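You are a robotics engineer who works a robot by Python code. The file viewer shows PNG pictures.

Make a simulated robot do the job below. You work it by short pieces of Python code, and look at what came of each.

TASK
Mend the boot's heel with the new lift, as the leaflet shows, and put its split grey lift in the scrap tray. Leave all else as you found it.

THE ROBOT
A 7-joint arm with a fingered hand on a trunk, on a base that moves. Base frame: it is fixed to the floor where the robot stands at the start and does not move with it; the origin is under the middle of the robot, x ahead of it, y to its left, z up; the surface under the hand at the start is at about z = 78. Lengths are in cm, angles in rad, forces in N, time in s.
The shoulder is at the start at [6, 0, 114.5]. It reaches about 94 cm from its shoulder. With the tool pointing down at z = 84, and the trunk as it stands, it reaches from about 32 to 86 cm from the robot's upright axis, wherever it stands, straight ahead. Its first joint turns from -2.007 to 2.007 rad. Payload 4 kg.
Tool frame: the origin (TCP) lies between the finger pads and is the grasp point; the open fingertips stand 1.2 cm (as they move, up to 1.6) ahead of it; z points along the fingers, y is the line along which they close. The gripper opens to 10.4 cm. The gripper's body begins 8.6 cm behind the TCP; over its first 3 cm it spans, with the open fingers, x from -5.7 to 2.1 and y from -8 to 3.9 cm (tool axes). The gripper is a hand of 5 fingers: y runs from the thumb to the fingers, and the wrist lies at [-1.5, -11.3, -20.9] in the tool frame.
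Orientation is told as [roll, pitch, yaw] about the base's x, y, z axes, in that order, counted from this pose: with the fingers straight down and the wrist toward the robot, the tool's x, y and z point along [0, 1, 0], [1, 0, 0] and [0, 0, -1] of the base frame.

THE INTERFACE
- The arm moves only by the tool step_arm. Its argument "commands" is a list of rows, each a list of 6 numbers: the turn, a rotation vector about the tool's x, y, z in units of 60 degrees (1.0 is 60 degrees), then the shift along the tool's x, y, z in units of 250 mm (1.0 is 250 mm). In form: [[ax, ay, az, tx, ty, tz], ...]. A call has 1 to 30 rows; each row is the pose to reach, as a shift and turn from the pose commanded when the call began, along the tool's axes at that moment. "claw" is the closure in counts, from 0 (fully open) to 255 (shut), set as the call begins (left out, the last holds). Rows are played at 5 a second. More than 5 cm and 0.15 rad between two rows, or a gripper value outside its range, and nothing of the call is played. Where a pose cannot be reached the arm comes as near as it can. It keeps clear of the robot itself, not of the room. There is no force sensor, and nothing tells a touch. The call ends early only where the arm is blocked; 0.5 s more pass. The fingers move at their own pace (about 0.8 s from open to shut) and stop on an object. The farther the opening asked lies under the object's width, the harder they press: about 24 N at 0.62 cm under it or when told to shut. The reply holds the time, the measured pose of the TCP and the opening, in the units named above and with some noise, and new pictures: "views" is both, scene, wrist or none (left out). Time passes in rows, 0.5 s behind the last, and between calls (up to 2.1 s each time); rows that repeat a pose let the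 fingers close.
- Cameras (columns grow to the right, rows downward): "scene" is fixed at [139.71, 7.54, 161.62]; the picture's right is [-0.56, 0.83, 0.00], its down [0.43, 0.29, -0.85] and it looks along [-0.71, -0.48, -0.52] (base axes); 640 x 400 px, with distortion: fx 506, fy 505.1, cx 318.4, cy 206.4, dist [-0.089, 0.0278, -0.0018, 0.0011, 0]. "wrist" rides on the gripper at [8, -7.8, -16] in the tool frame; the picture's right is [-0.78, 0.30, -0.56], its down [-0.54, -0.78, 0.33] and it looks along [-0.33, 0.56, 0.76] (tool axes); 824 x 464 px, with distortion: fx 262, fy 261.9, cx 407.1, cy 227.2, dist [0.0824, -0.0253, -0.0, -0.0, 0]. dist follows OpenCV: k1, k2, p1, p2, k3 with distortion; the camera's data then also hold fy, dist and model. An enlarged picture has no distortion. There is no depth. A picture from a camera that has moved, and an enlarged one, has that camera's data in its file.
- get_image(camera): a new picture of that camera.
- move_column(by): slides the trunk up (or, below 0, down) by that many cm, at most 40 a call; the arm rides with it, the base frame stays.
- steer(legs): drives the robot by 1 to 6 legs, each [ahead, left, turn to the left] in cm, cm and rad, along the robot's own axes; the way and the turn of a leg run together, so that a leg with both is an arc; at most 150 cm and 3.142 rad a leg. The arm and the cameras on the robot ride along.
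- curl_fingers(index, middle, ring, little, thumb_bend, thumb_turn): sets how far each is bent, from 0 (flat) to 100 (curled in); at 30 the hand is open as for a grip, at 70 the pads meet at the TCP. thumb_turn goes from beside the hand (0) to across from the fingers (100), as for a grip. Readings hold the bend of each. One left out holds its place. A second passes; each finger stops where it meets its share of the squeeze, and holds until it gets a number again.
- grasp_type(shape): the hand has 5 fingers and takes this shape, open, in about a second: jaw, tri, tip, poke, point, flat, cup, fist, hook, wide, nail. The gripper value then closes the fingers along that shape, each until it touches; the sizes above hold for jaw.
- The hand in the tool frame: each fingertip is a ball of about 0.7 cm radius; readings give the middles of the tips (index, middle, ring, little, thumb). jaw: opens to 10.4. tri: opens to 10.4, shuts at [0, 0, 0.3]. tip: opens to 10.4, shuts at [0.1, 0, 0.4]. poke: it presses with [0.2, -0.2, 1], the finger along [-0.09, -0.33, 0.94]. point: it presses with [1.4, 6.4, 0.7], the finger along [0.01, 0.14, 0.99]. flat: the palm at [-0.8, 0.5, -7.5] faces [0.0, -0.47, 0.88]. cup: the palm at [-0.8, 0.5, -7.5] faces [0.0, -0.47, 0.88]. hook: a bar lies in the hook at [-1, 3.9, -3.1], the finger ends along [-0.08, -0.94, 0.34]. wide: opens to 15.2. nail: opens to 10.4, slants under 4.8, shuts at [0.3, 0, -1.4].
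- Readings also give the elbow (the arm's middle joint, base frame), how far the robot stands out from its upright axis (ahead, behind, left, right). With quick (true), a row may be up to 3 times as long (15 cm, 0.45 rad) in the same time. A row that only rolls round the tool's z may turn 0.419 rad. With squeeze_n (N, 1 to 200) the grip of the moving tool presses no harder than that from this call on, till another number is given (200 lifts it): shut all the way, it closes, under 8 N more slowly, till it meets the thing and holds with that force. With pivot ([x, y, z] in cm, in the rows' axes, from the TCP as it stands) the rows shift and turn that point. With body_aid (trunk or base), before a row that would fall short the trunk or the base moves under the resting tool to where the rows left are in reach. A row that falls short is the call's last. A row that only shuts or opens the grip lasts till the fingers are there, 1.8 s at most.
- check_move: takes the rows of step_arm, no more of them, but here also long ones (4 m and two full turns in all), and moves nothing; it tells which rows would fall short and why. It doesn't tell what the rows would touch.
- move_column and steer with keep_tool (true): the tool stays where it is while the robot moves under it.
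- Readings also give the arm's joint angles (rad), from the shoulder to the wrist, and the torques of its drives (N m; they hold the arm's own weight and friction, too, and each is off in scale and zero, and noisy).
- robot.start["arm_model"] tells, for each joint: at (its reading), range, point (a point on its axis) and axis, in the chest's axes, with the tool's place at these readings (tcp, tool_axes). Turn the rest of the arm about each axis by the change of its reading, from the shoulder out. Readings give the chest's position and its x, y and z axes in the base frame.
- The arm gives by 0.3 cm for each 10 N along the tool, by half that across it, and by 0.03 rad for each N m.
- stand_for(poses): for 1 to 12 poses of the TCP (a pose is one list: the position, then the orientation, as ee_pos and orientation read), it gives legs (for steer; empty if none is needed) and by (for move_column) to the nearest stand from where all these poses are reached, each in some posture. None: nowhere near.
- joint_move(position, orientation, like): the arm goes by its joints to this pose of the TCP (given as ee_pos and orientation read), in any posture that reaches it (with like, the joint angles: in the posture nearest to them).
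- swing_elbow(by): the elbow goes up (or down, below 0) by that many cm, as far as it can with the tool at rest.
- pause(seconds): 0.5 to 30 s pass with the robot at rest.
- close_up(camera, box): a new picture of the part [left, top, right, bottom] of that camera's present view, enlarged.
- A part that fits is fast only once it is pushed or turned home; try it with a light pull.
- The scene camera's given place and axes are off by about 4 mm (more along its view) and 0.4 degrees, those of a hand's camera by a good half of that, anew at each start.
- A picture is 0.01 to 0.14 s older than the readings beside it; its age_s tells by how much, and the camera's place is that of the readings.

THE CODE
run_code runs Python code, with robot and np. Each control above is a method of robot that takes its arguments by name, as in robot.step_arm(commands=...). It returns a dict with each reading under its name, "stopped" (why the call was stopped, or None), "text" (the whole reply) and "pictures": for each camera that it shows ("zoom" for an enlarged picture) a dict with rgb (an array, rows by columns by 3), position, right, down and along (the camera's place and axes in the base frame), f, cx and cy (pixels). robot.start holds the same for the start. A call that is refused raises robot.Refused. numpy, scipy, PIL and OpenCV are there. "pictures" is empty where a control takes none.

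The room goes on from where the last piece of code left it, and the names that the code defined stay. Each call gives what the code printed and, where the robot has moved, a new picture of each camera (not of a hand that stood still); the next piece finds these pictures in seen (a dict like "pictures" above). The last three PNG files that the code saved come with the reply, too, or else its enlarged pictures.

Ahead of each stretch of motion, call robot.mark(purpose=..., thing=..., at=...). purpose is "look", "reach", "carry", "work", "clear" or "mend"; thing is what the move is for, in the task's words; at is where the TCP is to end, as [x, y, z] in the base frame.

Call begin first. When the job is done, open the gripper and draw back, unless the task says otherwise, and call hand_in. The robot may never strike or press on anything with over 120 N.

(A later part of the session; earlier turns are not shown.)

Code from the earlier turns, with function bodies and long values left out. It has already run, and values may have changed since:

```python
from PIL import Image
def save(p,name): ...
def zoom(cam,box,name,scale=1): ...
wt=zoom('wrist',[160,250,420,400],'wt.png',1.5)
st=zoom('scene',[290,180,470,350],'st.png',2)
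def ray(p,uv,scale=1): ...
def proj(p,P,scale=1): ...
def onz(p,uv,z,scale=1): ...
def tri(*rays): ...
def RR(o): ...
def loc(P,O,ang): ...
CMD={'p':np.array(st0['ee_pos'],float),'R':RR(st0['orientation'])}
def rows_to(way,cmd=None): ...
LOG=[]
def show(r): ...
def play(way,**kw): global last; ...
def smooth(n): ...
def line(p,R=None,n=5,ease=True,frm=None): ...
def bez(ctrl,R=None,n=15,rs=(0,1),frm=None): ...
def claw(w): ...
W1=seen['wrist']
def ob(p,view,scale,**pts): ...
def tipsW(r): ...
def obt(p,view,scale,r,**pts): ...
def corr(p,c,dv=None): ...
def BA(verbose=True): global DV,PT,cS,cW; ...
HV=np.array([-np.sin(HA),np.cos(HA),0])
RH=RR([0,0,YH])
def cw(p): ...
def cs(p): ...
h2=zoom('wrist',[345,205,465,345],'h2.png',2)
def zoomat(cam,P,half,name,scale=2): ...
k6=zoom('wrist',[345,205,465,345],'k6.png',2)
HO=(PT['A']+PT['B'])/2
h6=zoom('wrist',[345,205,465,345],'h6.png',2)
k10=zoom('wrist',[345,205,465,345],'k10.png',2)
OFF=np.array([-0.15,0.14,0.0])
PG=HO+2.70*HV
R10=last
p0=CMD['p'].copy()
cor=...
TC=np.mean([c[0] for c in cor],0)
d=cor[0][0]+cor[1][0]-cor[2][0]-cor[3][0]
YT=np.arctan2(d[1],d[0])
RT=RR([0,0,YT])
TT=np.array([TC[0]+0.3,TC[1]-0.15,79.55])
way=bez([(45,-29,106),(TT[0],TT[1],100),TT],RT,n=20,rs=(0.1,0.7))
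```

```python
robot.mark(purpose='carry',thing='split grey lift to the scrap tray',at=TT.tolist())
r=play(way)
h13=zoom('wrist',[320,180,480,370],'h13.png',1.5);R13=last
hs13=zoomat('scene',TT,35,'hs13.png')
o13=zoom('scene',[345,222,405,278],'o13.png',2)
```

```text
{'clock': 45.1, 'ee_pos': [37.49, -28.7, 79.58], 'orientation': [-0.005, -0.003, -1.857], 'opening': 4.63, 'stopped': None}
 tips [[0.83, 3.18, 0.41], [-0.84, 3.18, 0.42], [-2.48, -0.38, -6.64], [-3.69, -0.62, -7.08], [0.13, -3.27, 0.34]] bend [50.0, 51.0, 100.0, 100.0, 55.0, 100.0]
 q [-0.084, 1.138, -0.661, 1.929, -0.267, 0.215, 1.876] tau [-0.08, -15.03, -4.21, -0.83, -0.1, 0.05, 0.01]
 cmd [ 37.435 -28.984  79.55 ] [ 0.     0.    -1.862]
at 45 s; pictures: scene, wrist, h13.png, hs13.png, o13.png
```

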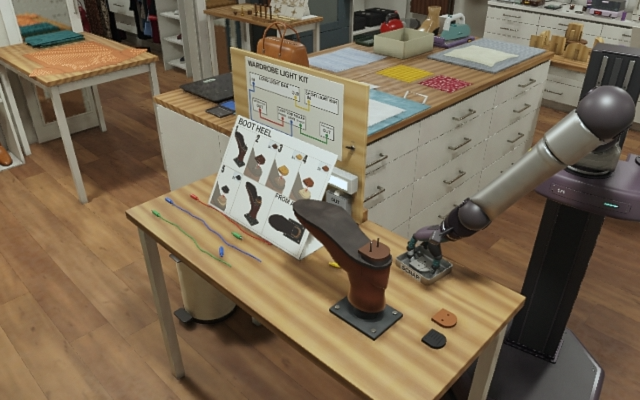

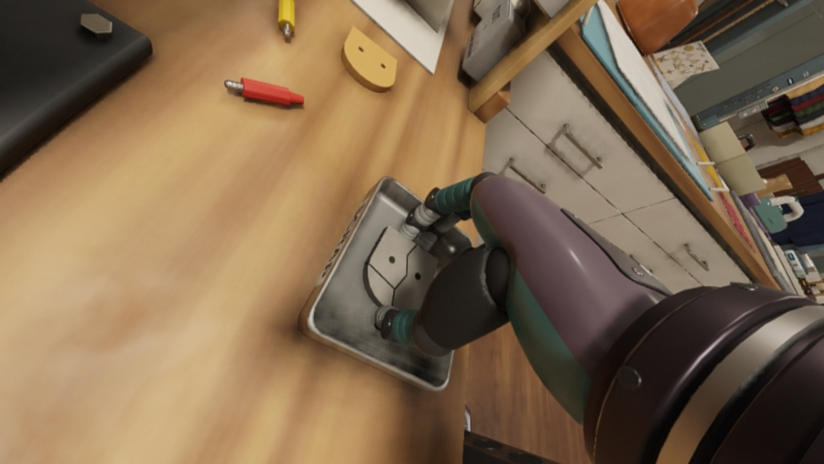

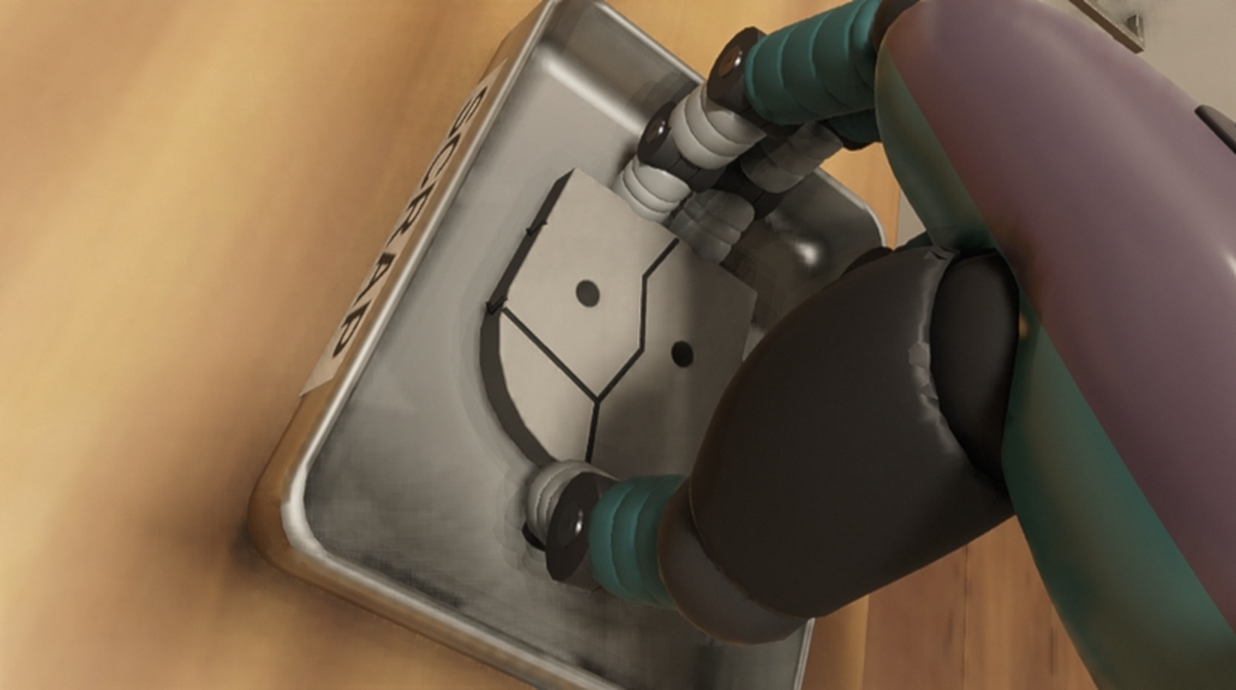

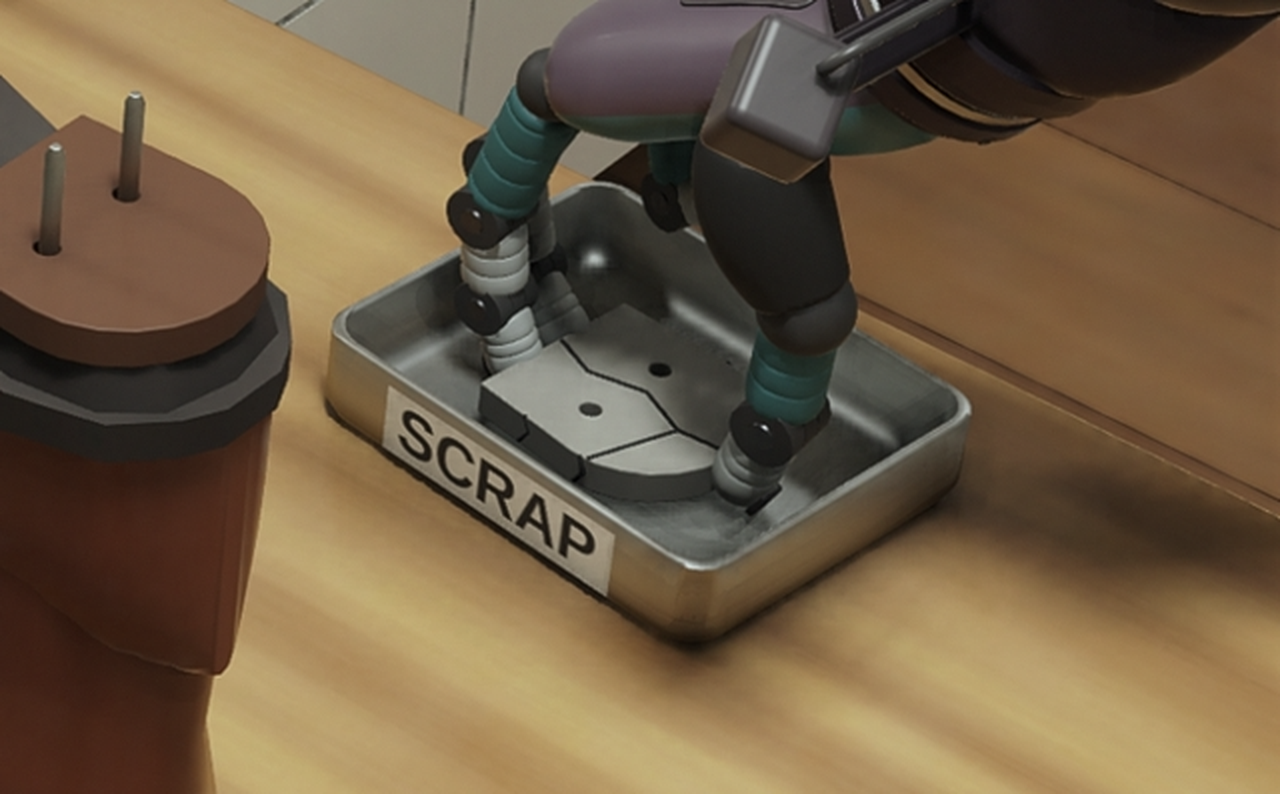

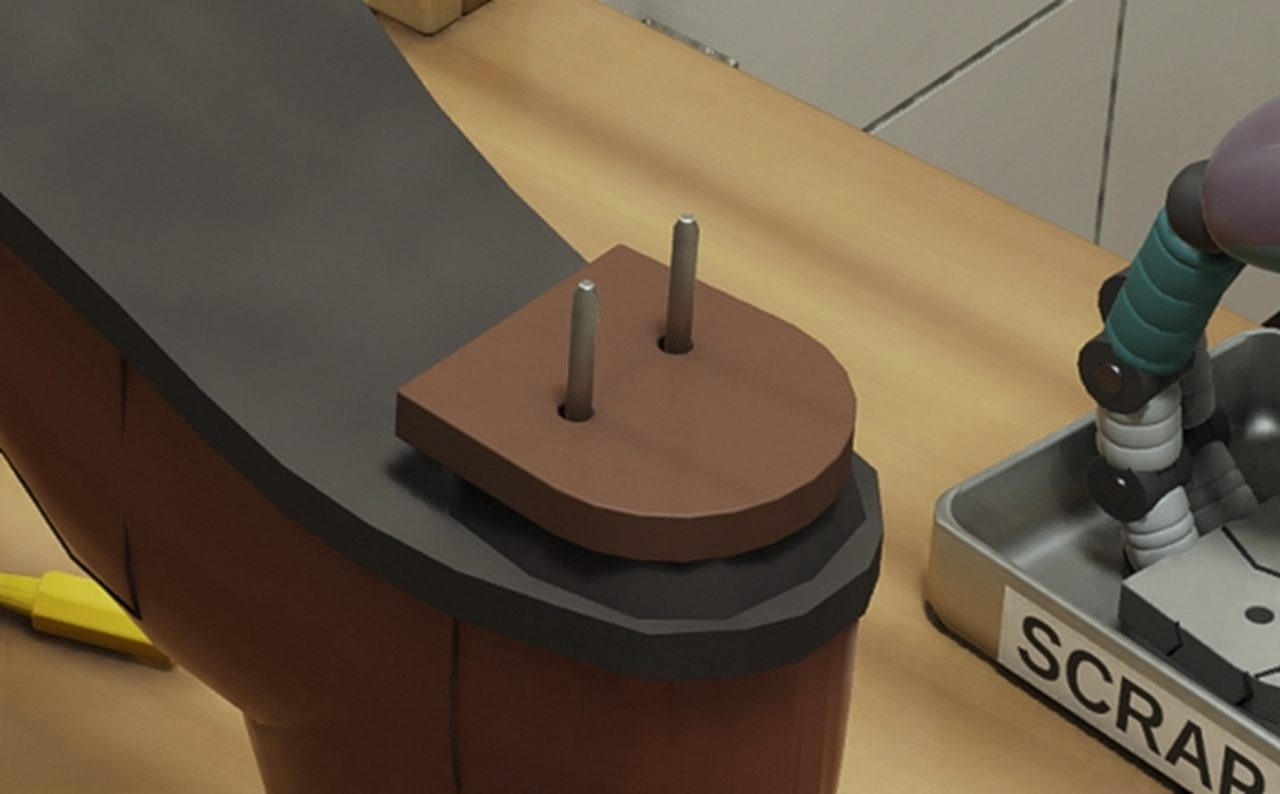

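```python
y13=zoom('wrist',[330,15,410,100],'y13.png',2)
for q in [(1,1)]:
    print(proj(cw(y13),[PT[k] for k in ('yc1','yc2','yh1','yh2')],2))
for q in [(460,123),(500,165),(540,215),(410,100)]: print([onz(cs(st),q,z,2) for z in (96,98)])
for z in (78.8,78.9,79.0):
    a=onz(cw(k10),(703,377),z,2);b=onz(cw(k10),(873,487),z,2);c=onz(cw(k10),(696,158),z,2);d=onz(cw(k10),(999,369),z,2)
    e=onz(cw(k6),(720,202),z,2);f=onz(cw(k6),(1003,385),z,2)
    print(z,np.linalg.norm(a-b),np.linalg.norm(c-d),np.linalg.norm(e-f))
a=onz(cw(h6),(711,156),99.64,2);b=onz(cw(h6),(1016,361),99.64,2);print(np.linalg.norm(a-b))
a=onz(cw(h2),(732,181),100.56,2);b=onz(cw(h2),(1014,373),100.56,2);print(np.linalg.norm(a-b))
```

```text
[[ 635.548  128.319]
 [1124.86   491.496]
 [ 718.585  376.017]
 [ 965.265  552.625]]
[array([ 47.889, -48.197,  96.   ]), array([ 50.668, -46.497,  98.   ])]
[array([ 50.284, -44.177,  96.   ]), array([ 52.991, -42.598,  98.   ])]
[array([ 53.184, -40.003,  96.   ]), array([ 55.804, -38.55 ,  98.   ])]
[array([ 47.4  , -51.784,  96.   ]), array([ 50.194, -49.977,  98.   ])]
78.8 2.397987966823693 4.624077045241565 4.258670297267846
78.9 2.3828558204202883 4.594897494802919 4.231711533128681
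79.0 2.367723674016891 4.565717944364266 4.2047527689895245
4.611661600701909
4.27294760197001
at 45 s; pictures: y13.png
```

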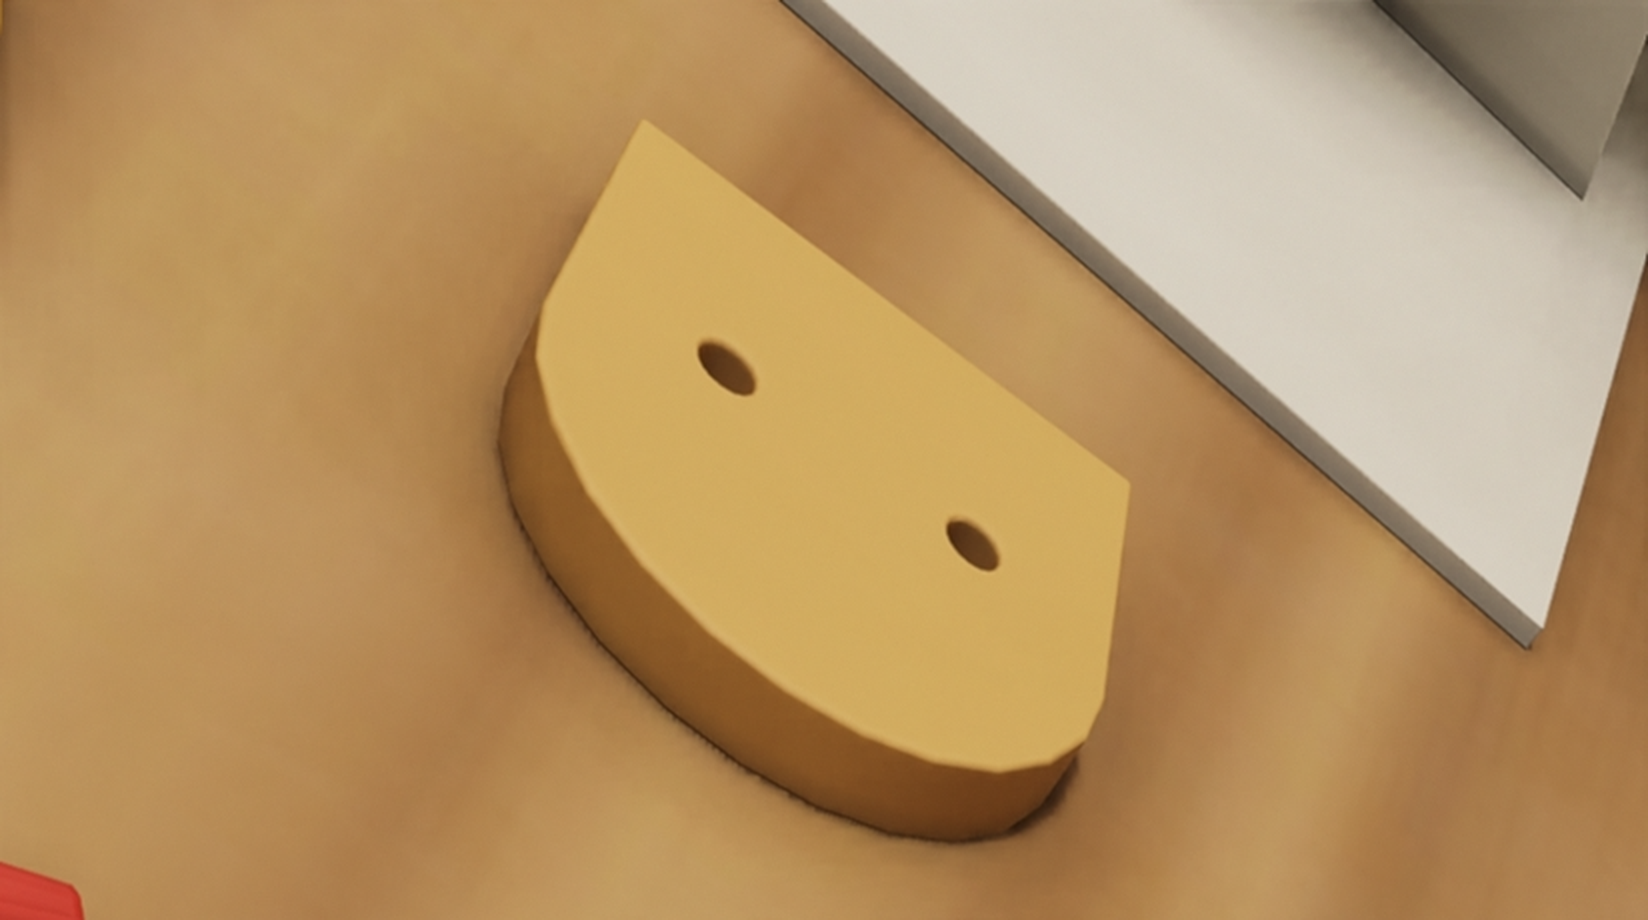

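```python
from PIL import ImageDraw
Wp=R10['pictures']['wrist']
im=Image.fromarray(Wp['rgb'].astype(np.uint8)).crop((380,60,560,260)).resize((900,1000),Image.LANCZOS);dr=ImageDraw.Draw(im)
for q in [(460,123),(500,165),(540,215),(410,100)]:
    for z in range(96,104):
        P=onz(cs(st),q,z,2);u,v=(proj(cw(Wp),P)[0]-[380,60]+0.5)*5
        dr.ellipse([u-3,v-3,u+3,v+3],fill='red');dr.text((u+4,v-12),str(z),fill='cyan')
    print([onz(cs(st),q,z,2) for z in (99,100,101)])
im.save('chk.png')
```

```text
Traceback (most recent call last):
  File "code28", line 3, in <module>
    Wp=R10['pictures']['wrist']
       ~~~~~~~~~~~~~~~^^^^^^^^^
KeyError: 'wrist'
at 45 s; pictures: none, as the robot has not moved
```

```python
Wp=W1
im=Image.fromarray(Wp['rgb'].astype(np.uint8)).crop((360,80,540,280)).resize((900,1000),Image.LANCZOS);dr=ImageDraw.Draw(im)
for q in [(460,123),(500,165),(540,215),(410,100)]:
    for z in range(96,104):
        P=onz(cs(st),q,z,2);u,v=(proj(cw(Wp),P)[0]-[360,80]+0.5)*5
        dr.ellipse([u-3,v-3,u+3,v+3],fill='red');dr.text((u+4,v-12),str(z),fill='cyan')
    print([onz(cs(st),q,z,2) for z in (99,100,101)])
im.save('chk.png')
```

```text
[array([ 52.058, -45.648,  99.   ]), array([ 53.448, -44.798, 100.   ]), array([ 54.838, -43.948, 101.   ])]
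[array([ 54.345, -41.809,  99.   ]), array([ 55.699, -41.02 , 100.   ]), array([ 57.052, -40.231, 101.   ])]
[array([ 57.114, -37.824,  99.   ]), array([ 58.424, -37.097, 100.   ]), array([ 59.734, -36.371, 101.   ])]
[array([ 51.591, -49.073,  99.   ]), array([ 52.988, -48.169, 100.   ]), array([ 54.386, -47.265, 101.   ])]
at 45 s; pictures: chk.png
```

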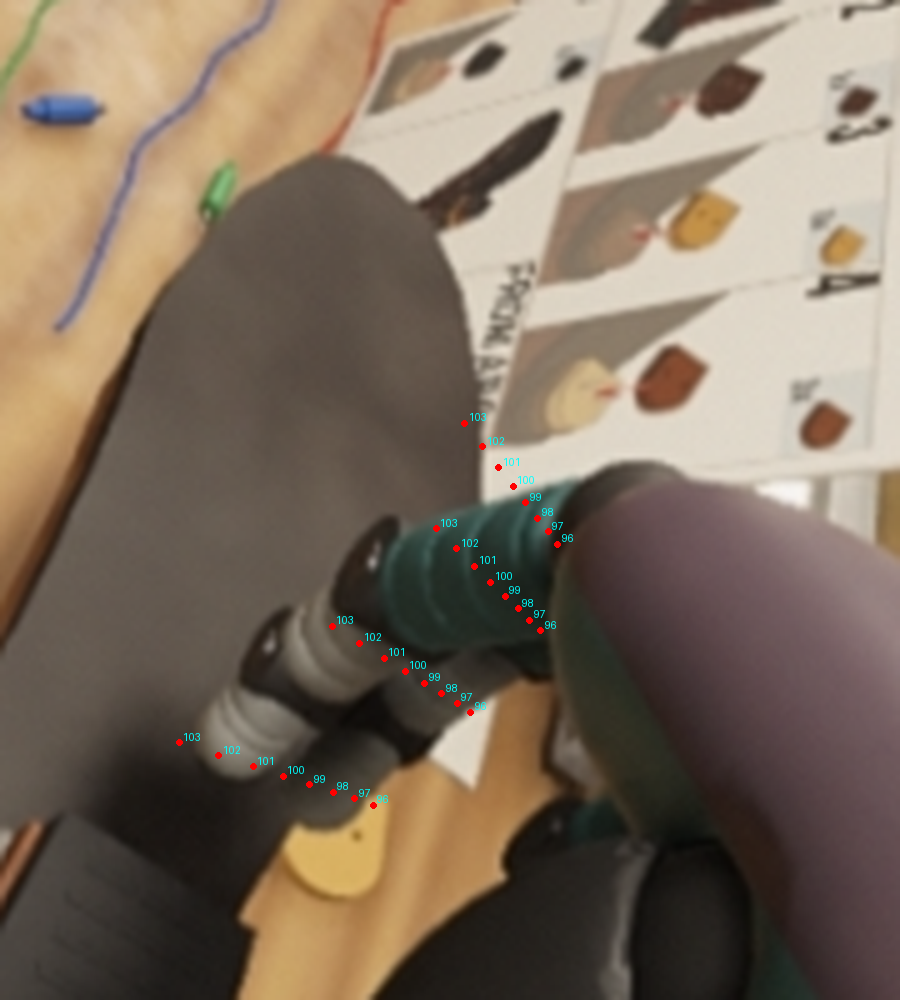

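```python
p0=CMD['p'].copy()
robot.mark(purpose='clear',thing='split grey lift',at=p0.tolist())
r=play([(p0,CMD['R'])],claw=claw(6.75))
ya=-0.051; YV=np.array([-np.sin(ya),np.cos(ya),0])
PY=(PT['yc1']+PT['yc2'])/2+2.72*YV; PY[2]=79.1
RY=RR([0,0,-np.pi/2+ya])
PYc=PY-np.array([0.0,0.22,0.0])
robot.mark(purpose='reach',thing='new yellow lift',at=PY.tolist())
way=bez([p0+[0,0,9],(38,-30,88),(42,-49,88),PYc+[0,0,7],PYc],RY,n=18,rs=(0.15,0.8))
print(np.array([w[0] for w in way]).T)
r=play(way)
h14=zoom('wrist',[345,205,465,345],'h14.png',2);R14=last
hs14=zoom('scene',[300,180,470,300],'hs14.png',2)
```

```text
{'clock': 46.5, 'ee_pos': [37.49, -28.72, 79.58], 'orientation': [-0.007, -0.003, -1.857], 'opening': 6.18, 'stopped': None}
 tips [[0.81, 3.84, 0.4], [-0.87, 3.94, 0.35], [-2.49, -0.66, -5.69], [-3.57, -0.62, -6.46], [-0.01, -3.7, 0.31]] bend [46.0, 45.0, 96.0, 97.0, 47.0, 100.0]
 q [-0.082, 1.136, -0.661, 1.927, -0.267, 0.216, 1.874] tau [0.77, -16.13, -4.11, -0.97, -0.26, 0.01, -0.06]
 cmd [ 37.435 -28.984  79.55 ] [ 0.     0.    -1.862]
[[ 37.435  37.439  37.459  37.532  37.751  38.177  38.708  39.273  39.849  40.418  40.966  41.468  41.88   42.124  42.211  42.233  42.236  42.236]
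 [-28.985 -28.993 -29.047 -29.286 -30.098 -31.805 -34.027 -36.453 -38.955 -41.447 -43.844 -46.03  -47.79  -48.791 -49.119 -49.185 -49.193 -49.193]
 [ 79.826  80.611  81.84   83.432  85.153  86.415  87.049  87.29   87.27   87.031  86.561  85.787  84.577  82.962  81.39   80.161  79.376  79.1  ]]
{'clock': 50.9, 'ee_pos': [42.25, -49.38, 79.76], 'orientation': [0.008, 0.015, -1.617], 'opening': 6.72, 'stopped': None}
 tips [[0.97, 4.11, 0.36], [-0.9, 4.12, 0.43], [-2.61, -0.75, -5.53], [-3.67, -0.92, -6.22], [-0.03, -4.39, 0.2]] bend [44.0, 44.0, 95.0, 96.0, 45.0, 100.0]
 q [0.548, 1.189, -0.433, 1.393, -0.471, 0.236, 1.419] tau [0.63, -12.74, -0.58, -1.47, -0.19, 0.18, -0.22]
 cmd [ 42.236 -49.193  79.1  ] [ 0.     0.    -1.622]
at 51 s; pictures: scene, wrist, h14.png, hs14.png
```

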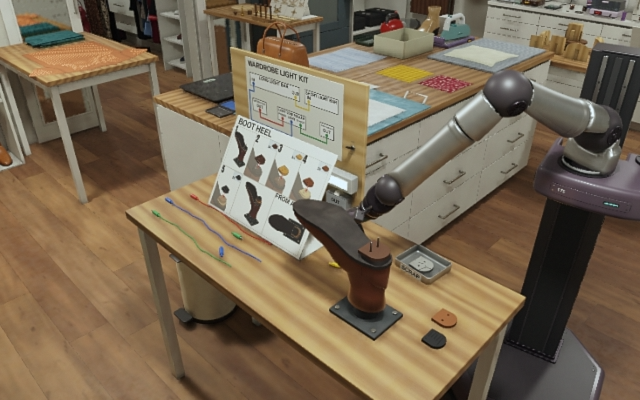

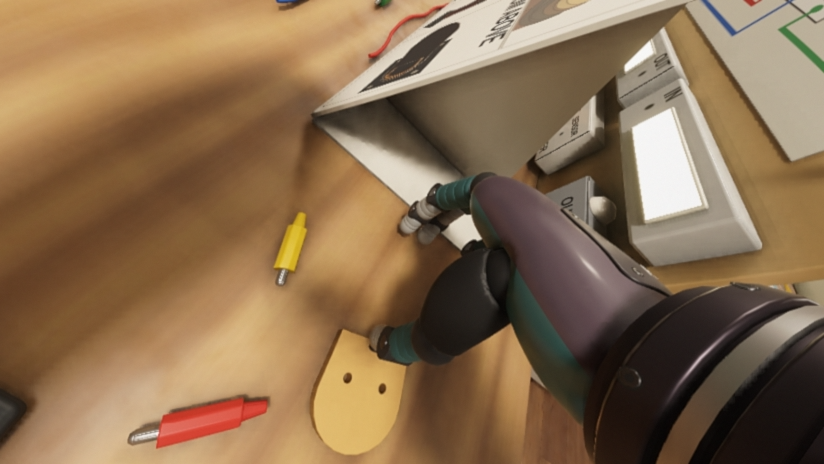

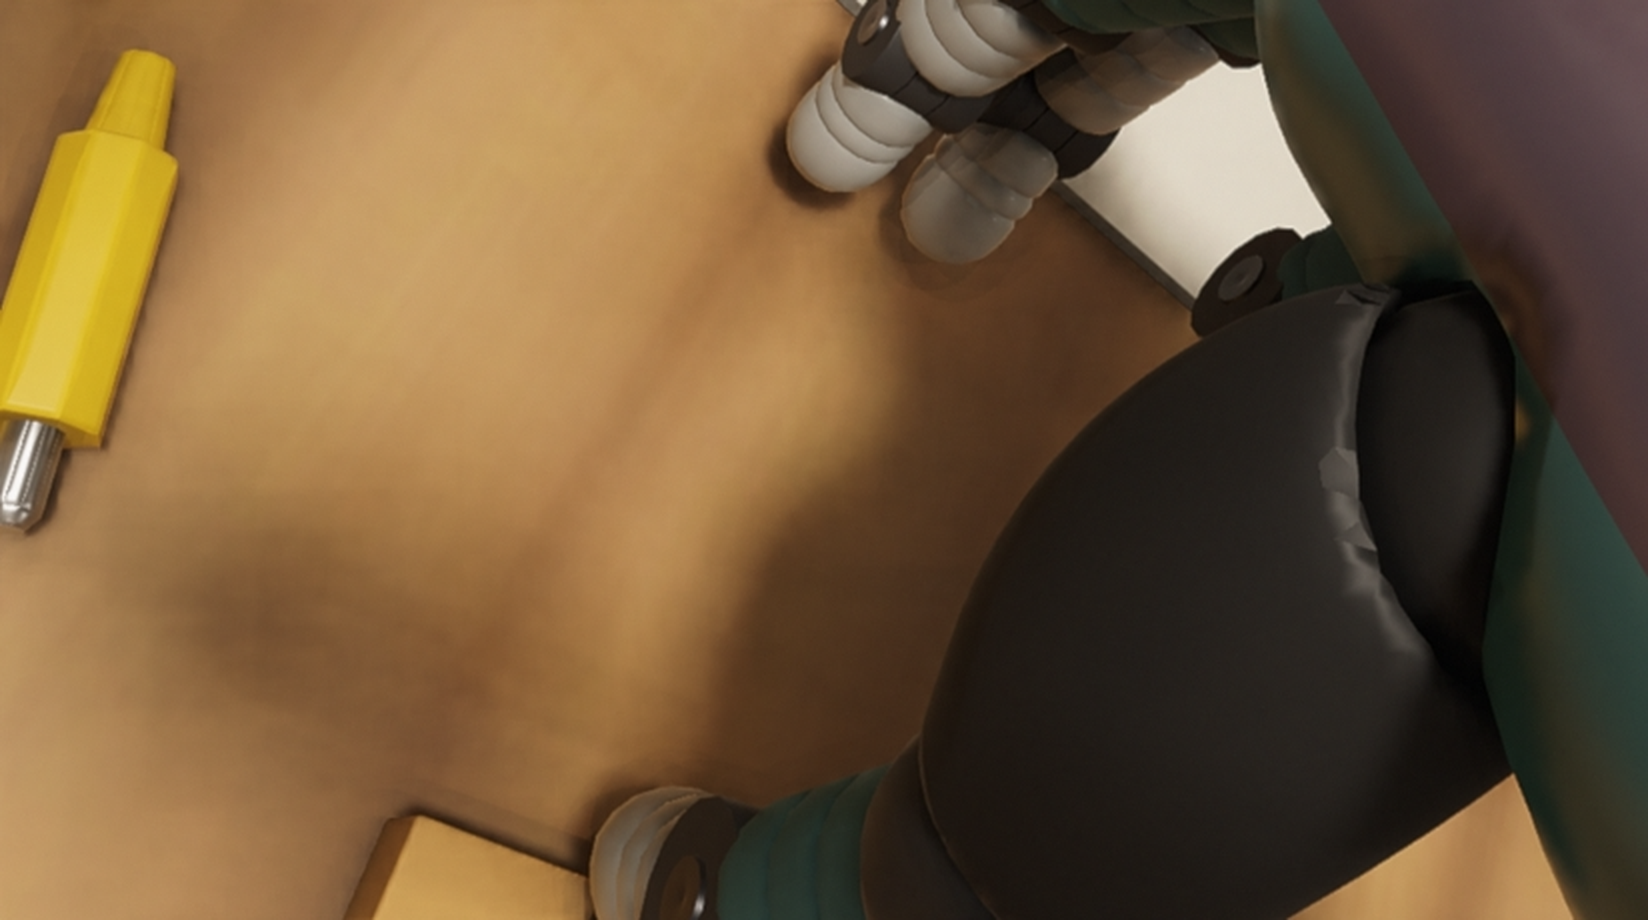

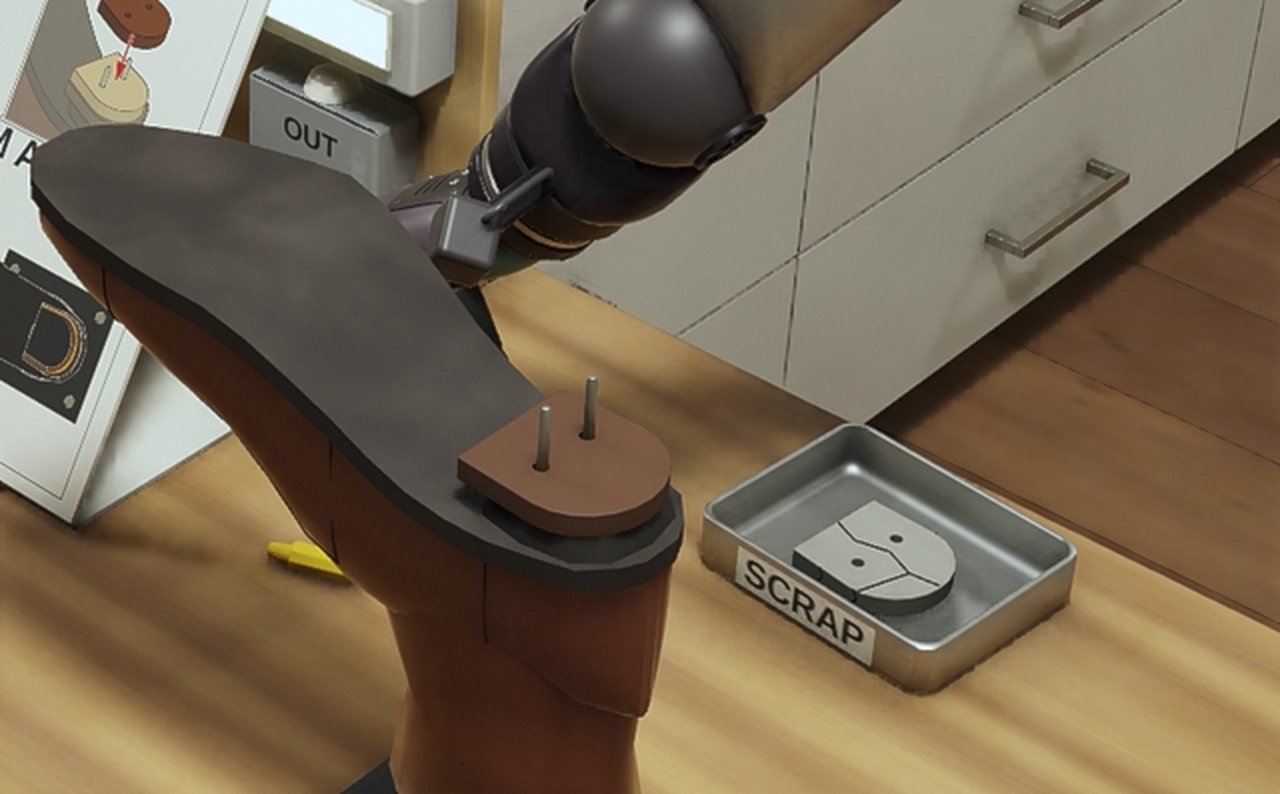

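```python
print(last['text']); print(LOG[-2][2]['text'])
W14=seen['wrist']
y14=zoom('wrist',[290,305,440,464],'y14.png',2)
print('plug',onz(cw(W14),(302,213),78.45),onz(cw(W14),(281,285),78.45),PT['yp'])
print('red',onz(cw(W14),(130,439),78.45),onz(cw(W14),(267,406),78.45), 'was',onz(cw(wt),(803,95),78.45,1.5),onz(cw(wt),(797,207),78.45,1.5))
print('leaflet foot',onz(cw(W14),(313,116),78.2),onz(cw(wt),(1168,246),78.2,1.5))
print('holes',onz(cw(W14),(347,378),78.8),onz(cw(W14),(382,388),78.8))
print(tipsW(last))
```

```text
clock: 50.9
ee_pos: [42.25, -49.38, 79.76]
orientation: [0.008, 0.015, -1.617]
opening: 6.72
shape: tri
bend: [44.0, 44.0, 95.0, 96.0, 45.0, 100.0]
fingertips: [[0.97, 4.11, 0.36], [-0.9, 4.12, 0.43], [-2.61, -0.75, -5.53], [-3.67, -0.92, -6.22], [-0.03, -4.39, 0.2]]
joint angles: [0.548, 1.189, -0.433, 1.393, -0.471, 0.236, 1.419]
joint torques: [0.63, -12.74, -0.58, -1.47, -0.19, 0.18, -0.22]
elbow: [33.51, -16.91, 127.75]
joints allow a turn about the tool's z of: [1.571, -2.618]
trunk travel left (down, up): [-72.5, 26.5]
robot x, y, heading: [-0.08, -0.02, -0.002]
stands out: [46.0, 27.6, 27.6, 56.5]
chest position: [-0.04, -0.02, 114.62]
chest axes: [[1.0, -0.0001, -0.0006], [0.0001, 1.0, -0.0001], [0.0006, 0.0001, 1.0]]
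clock: 46.5
ee_pos: [37.49, -28.72, 79.58]
orientation: [-0.007, -0.003, -1.857]
opening: 6.18
shape: tri
bend: [46.0, 45.0, 96.0, 97.0, 47.0, 100.0]
fingertips: [[0.81, 3.84, 0.4], [-0.87, 3.94, 0.35], [-2.49, -0.66, -5.69], [-3.57, -0.62, -6.46], [-0.01, -3.7, 0.31]]
joint angles: [-0.082, 1.136, -0.661, 1.927, -0.267, 0.216, 1.874]
joint torques: [0.77, -16.13, -4.11, -0.97, -0.26, 0.01, -0.06]
elbow: [37.69, 2.54, 129.2]
joints allow a turn about the tool's z of: [2.618, -5.236]
trunk travel left (down, up): [-72.5, 26.5]
robot x, y, heading: [-0.08, -0.02, -0.002]
stands out: [44.8, 27.6, 27.6, 35.5]
chest position: [0.11, 0.12, 114.49]
chest axes: [[1.0, 0.0, -0.0016], [0.0, 1.0, -0.0003], [0.0016, 0.0003, 1.0]]
plug [ 50.251 -50.38   78.45 ] [ 49.123 -45.739  78.45 ] [ 50.193 -50.371  78.421]
red [ 51.078 -38.392  78.45 ] [ 46.788 -40.382  78.45 ] was [ 50.892 -38.535  78.45 ] [ 46.568 -40.496  78.45 ]
leaflet foot [ 53.226 -58.242  78.2  ] [ 53.317 -58.378  78.2  ]
holes [ 43.4   -42.476  78.8  ] [ 40.991 -42.577  78.8  ]
[[ 43.032 -53.525  79.346]
 [ 41.164 -53.447  79.261]
 [ 39.629 -48.591  85.28 ]
 [ 38.573 -48.382  85.964]
 [ 42.425 -44.991  79.626]]
at 51 s; pictures: y14.png
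```

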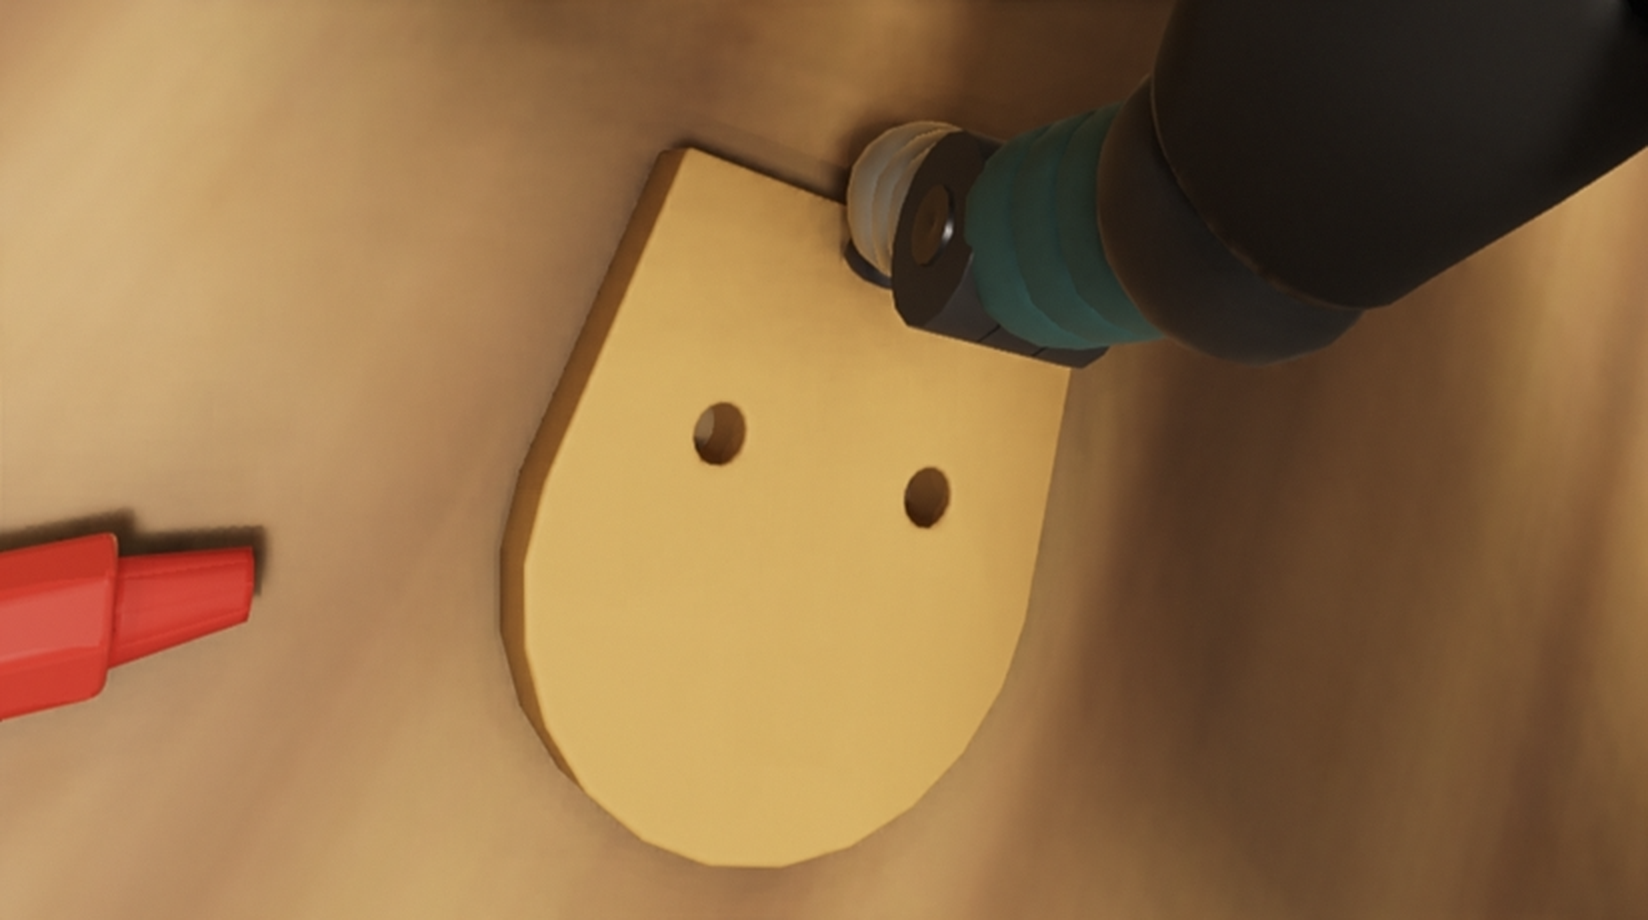

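```python
a=onz(cw(y14),(720,433),78.8,2);b=onz(cw(y14),(927,497),78.8,2);print(a,b,np.linalg.norm(a-b))
ya=np.arctan2(*(a-b)[1::-1]);YV=np.array([-np.sin(ya),np.cos(ya),0]);print(ya)
print(loc([onz(cw(y14),q,78.8,2) for q in [(691,148),(710,864),(780,866),(850,846),(525,565),(1025,620)]],(a+b)/2,ya).T)
PY=(a+b)/2+0.39*YV;PY[2]=79.1;print(PY)
RY=RR([0,0,-np.pi/2+ya])
p0=CMD['p'].copy()
robot.mark(purpose='mend',thing='new yellow lift, which has shifted',at=(PY+[0,0,2.4]).tolist())
way=bez([p0+[0,0,4],p0+[0,1,4],PY+[0,-0.1,4],PY+[0,-0.1,2.4]],RY,n=11,rs=(0.3,0.9))
print(np.array([w[0] for w in way]).T)
r=play(way)
h15=zoom('wrist',[345,205,465,345],'h15.png',2);R15=last
```

```text
[ 43.373 -42.493  78.8  ] [ 40.972 -42.554  78.8  ] 2.4017149810114677
0.025049358646102336
[[ 2.483 -0.014 -0.702 -1.359  2.591 -2.692]
 [-2.287  3.172  3.091  2.85   1.402  0.782]]
[ 42.163 -42.134  79.1  ]
[[ 42.236  42.236  42.235  42.231  42.221  42.207  42.192  42.179  42.169  42.163  42.163]
 [-49.192 -49.169 -49.038 -48.525 -47.407 -46.068 -44.76  -43.605 -42.724 -42.281 -42.234]
 [ 79.332  79.968  80.909  81.953  82.603  82.791  82.733  82.518  82.169  81.726  81.5  ]]
{'clock': 53.7, 'ee_pos': [41.9, -42.19, 81.41], 'orientation': [0.001, -0.005, -1.545], 'opening': 6.8, 'stopped': None}
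 tips [[0.97, 4.11, 0.36], [-0.9, 4.12, 0.43], [-2.61, -0.75, -5.53], [-3.67, -0.92, -6.22], [-0.03, -4.25, 0.3]] bend [44.0, 44.0, 95.0, 96.0, 44.0, 99.0]
 q [0.311, 1.114, -0.572, 1.651, -0.443, 0.103, 1.485] tau [0.72, -19.55, -4.61, -3.51, -0.16, -0.32, -0.03]
 cmd [ 42.163 -42.234  81.5  ] [ 0.     0.    -1.546]
at 54 s; pictures: scene, wrist, h15.png
```

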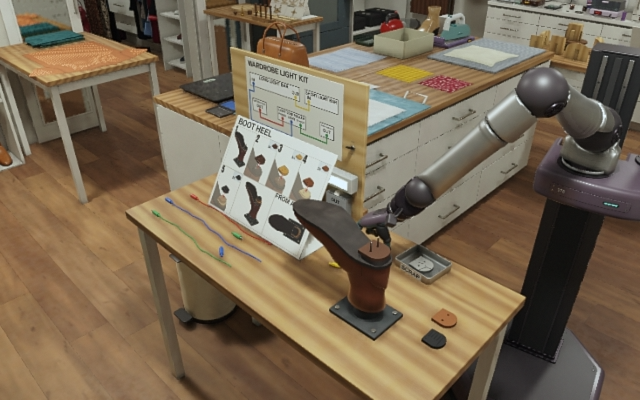

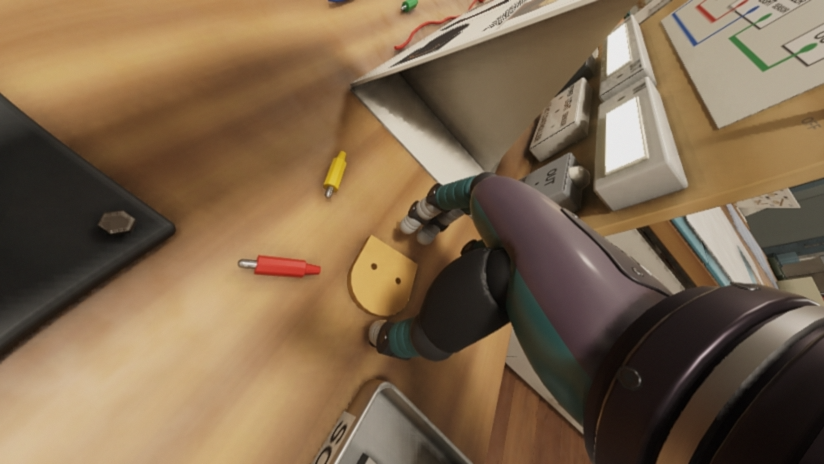

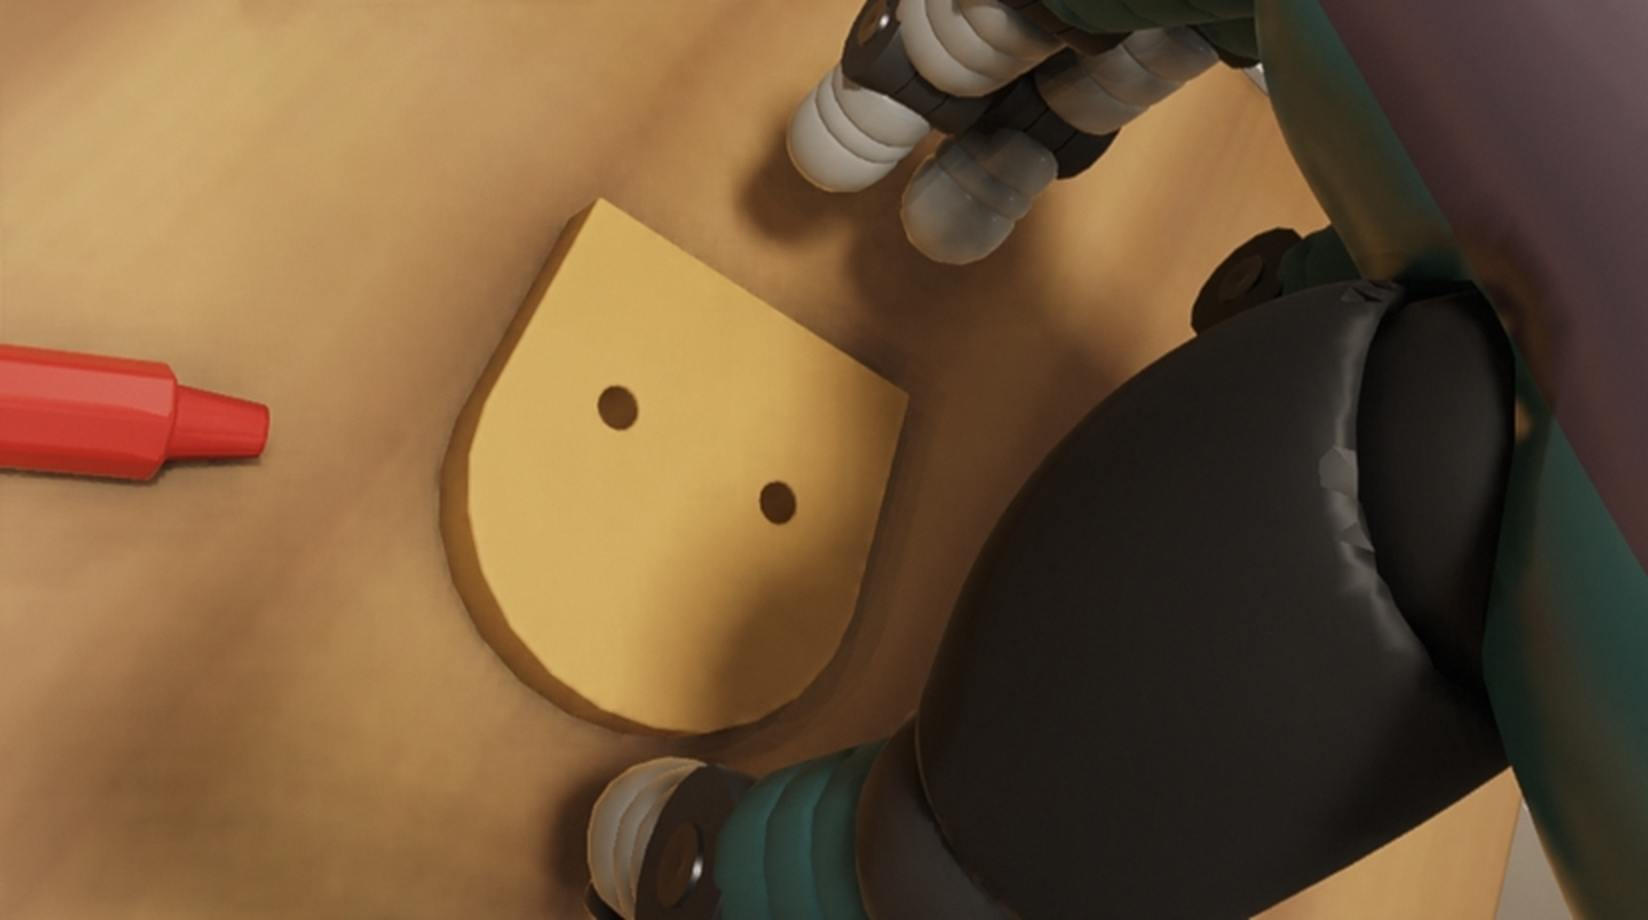

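```python
a=onz(cw(h15),(618,407),78.8,2);b=onz(cw(h15),(777,502),78.8,2);c=onz(cw(h15),(600,198),78.8,2);d=onz(cw(h15),(910,396),78.8,2)
print(a,b,np.linalg.norm(a-b),c,d,np.linalg.norm(c-d))
ya=np.arctan2(*(c-d)[1::-1]);YV=np.array([-np.sin(ya),np.cos(ya),0]);print(ya)
PY=(a+b)/2+0.42*YV;PY[2]=79.05;print(PY)
RY=RR([0,0,-np.pi/2+ya])
tgt=CMD['p']+(PY-np.array(last['ee_pos']))*[0.7,1,1];print(tgt)
robot.mark(purpose='reach',thing='new yellow lift',at=PY.tolist())
r=play(line(tgt,RY,n=5))
h16=zoom('wrist',[345,205,465,345],'h16.png',2);R16=last
```

```text
[ 43.292 -42.6    78.8  ] [ 40.897 -42.651  78.8  ] 2.395036208466814 [ 44.633 -44.838  78.8  ] [ 39.62  -44.967  78.8  ] 5.0140784141905765
0.025720871006603706
[ 42.084 -42.206  79.05 ]
[ 42.291 -42.249  79.14 ]
{'clock': 55.9, 'ee_pos': [42.18, -42.08, 79.17], 'orientation': [-0.001, -0.007, -1.545], 'opening': 6.81, 'stopped': None}
 tips [[0.97, 4.11, 0.36], [-0.9, 4.12, 0.43], [-2.61, -0.75, -5.53], [-3.67, -0.92, -6.22], [-0.03, -4.25, 0.3]] bend [44.0, 44.0, 95.0, 96.0, 44.0, 99.0]
 q [0.298, 1.185, -0.585, 1.621, -0.417, 0.077, 1.506] tau [-0.38, -17.38, -3.56, -2.98, 0.01, -0.2, -0.01]
 cmd [ 42.291 -42.249  79.14 ] [ 0.     0.    -1.545]
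at 56 s; pictures: scene, wrist, h16.png
```

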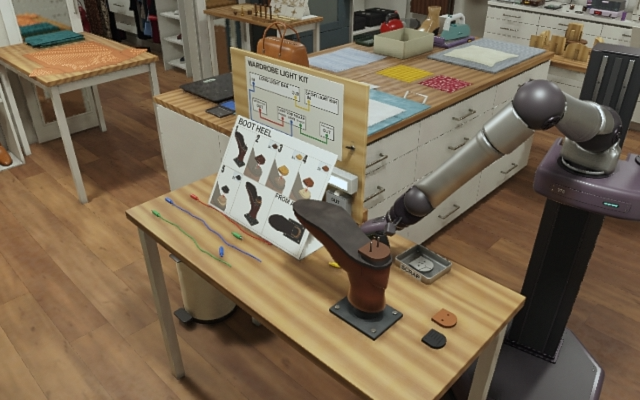

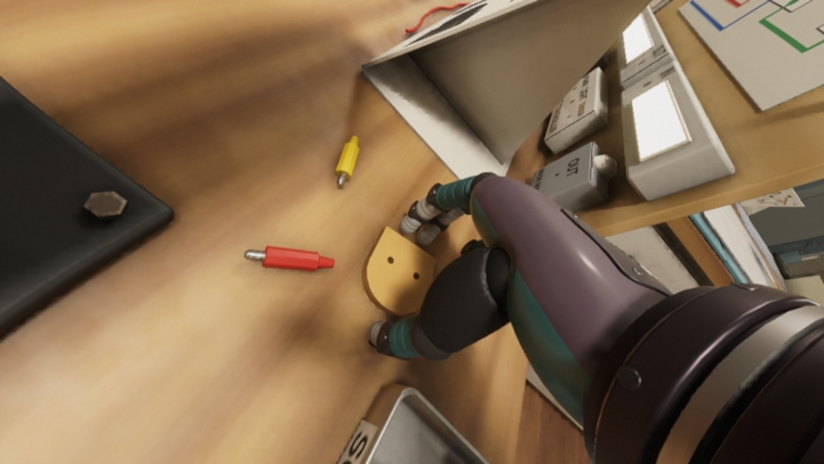

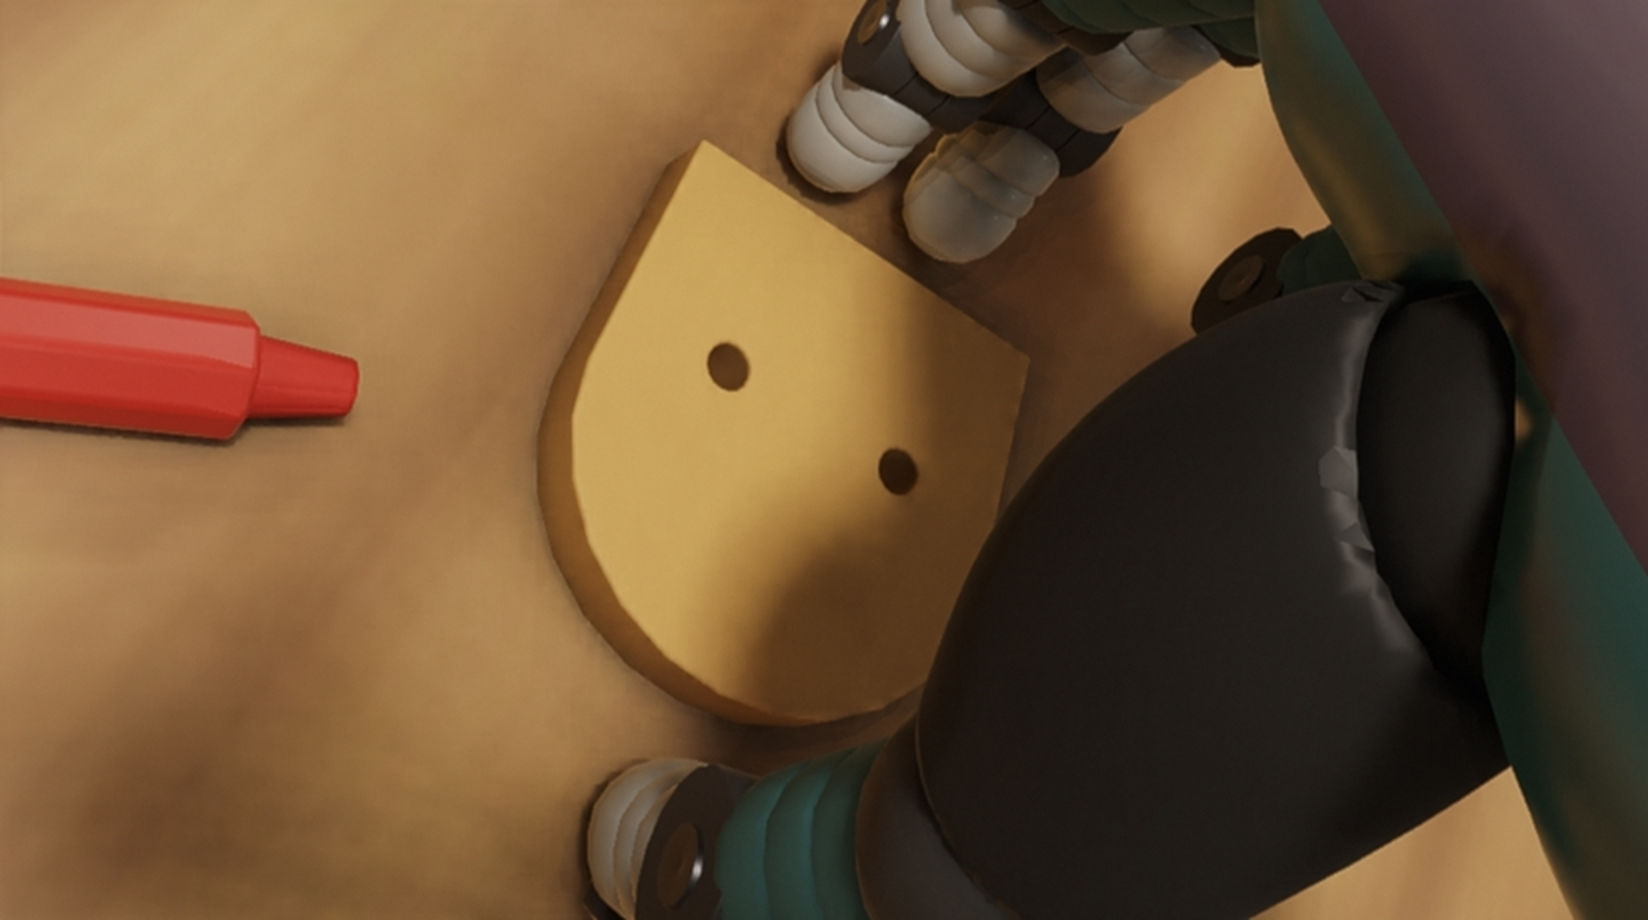

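```python
p1=CMD['p']+[-0.03,-0.05,-0.2]
r=play([(p1,RY)])
r=play([(p1,RY)],claw=255,squeeze_n=14)
h17=zoom('wrist',[345,205,465,345],'h17.png',2);R17=last
```

```text
{'clock': 56.6, 'ee_pos': [42.21, -42.26, 79.2], 'orientation': [-0.001, -0.01, -1.546], 'opening': 6.82, 'stopped': None}
 tips [[0.97, 4.11, 0.36], [-0.89, 4.01, 0.38], [-2.61, -0.75, -5.53], [-3.67, -0.92, -6.22], [-0.03, -4.25, 0.3]] bend [44.0, 45.0, 95.0, 96.0, 44.0, 99.0]
 q [0.298, 1.189, -0.588, 1.618, -0.415, 0.079, 1.506] tau [-0.54, -15.1, -2.14, -2.28, 0.1, -0.17, -0.02]
 cmd [ 42.261 -42.299  78.94 ] [ 0.     0.    -1.545]
{'clock': 57.5, 'ee_pos': [42.3, -42.28, 79.13], 'orientation': [0.002, -0.007, -1.545], 'opening': 5.79, 'stopped': None}
 tips [[0.85, 3.49, 0.45], [-0.88, 3.38, 0.43], [-2.61, -0.75, -5.53], [-3.67, -0.92, -6.22], [0.03, -3.9, 0.26]] bend [48.0, 50.0, 95.0, 96.0, 47.0, 100.0]
 q [0.3, 1.187, -0.586, 1.616, -0.415, 0.077, 1.506] tau [0.27, -15.9, -1.61, -1.4, -0.13, -0.1, -0.11]
 cmd [ 42.261 -42.299  78.94 ] [ 0.     0.    -1.545]
at 58 s; pictures: scene, wrist, h17.png
```

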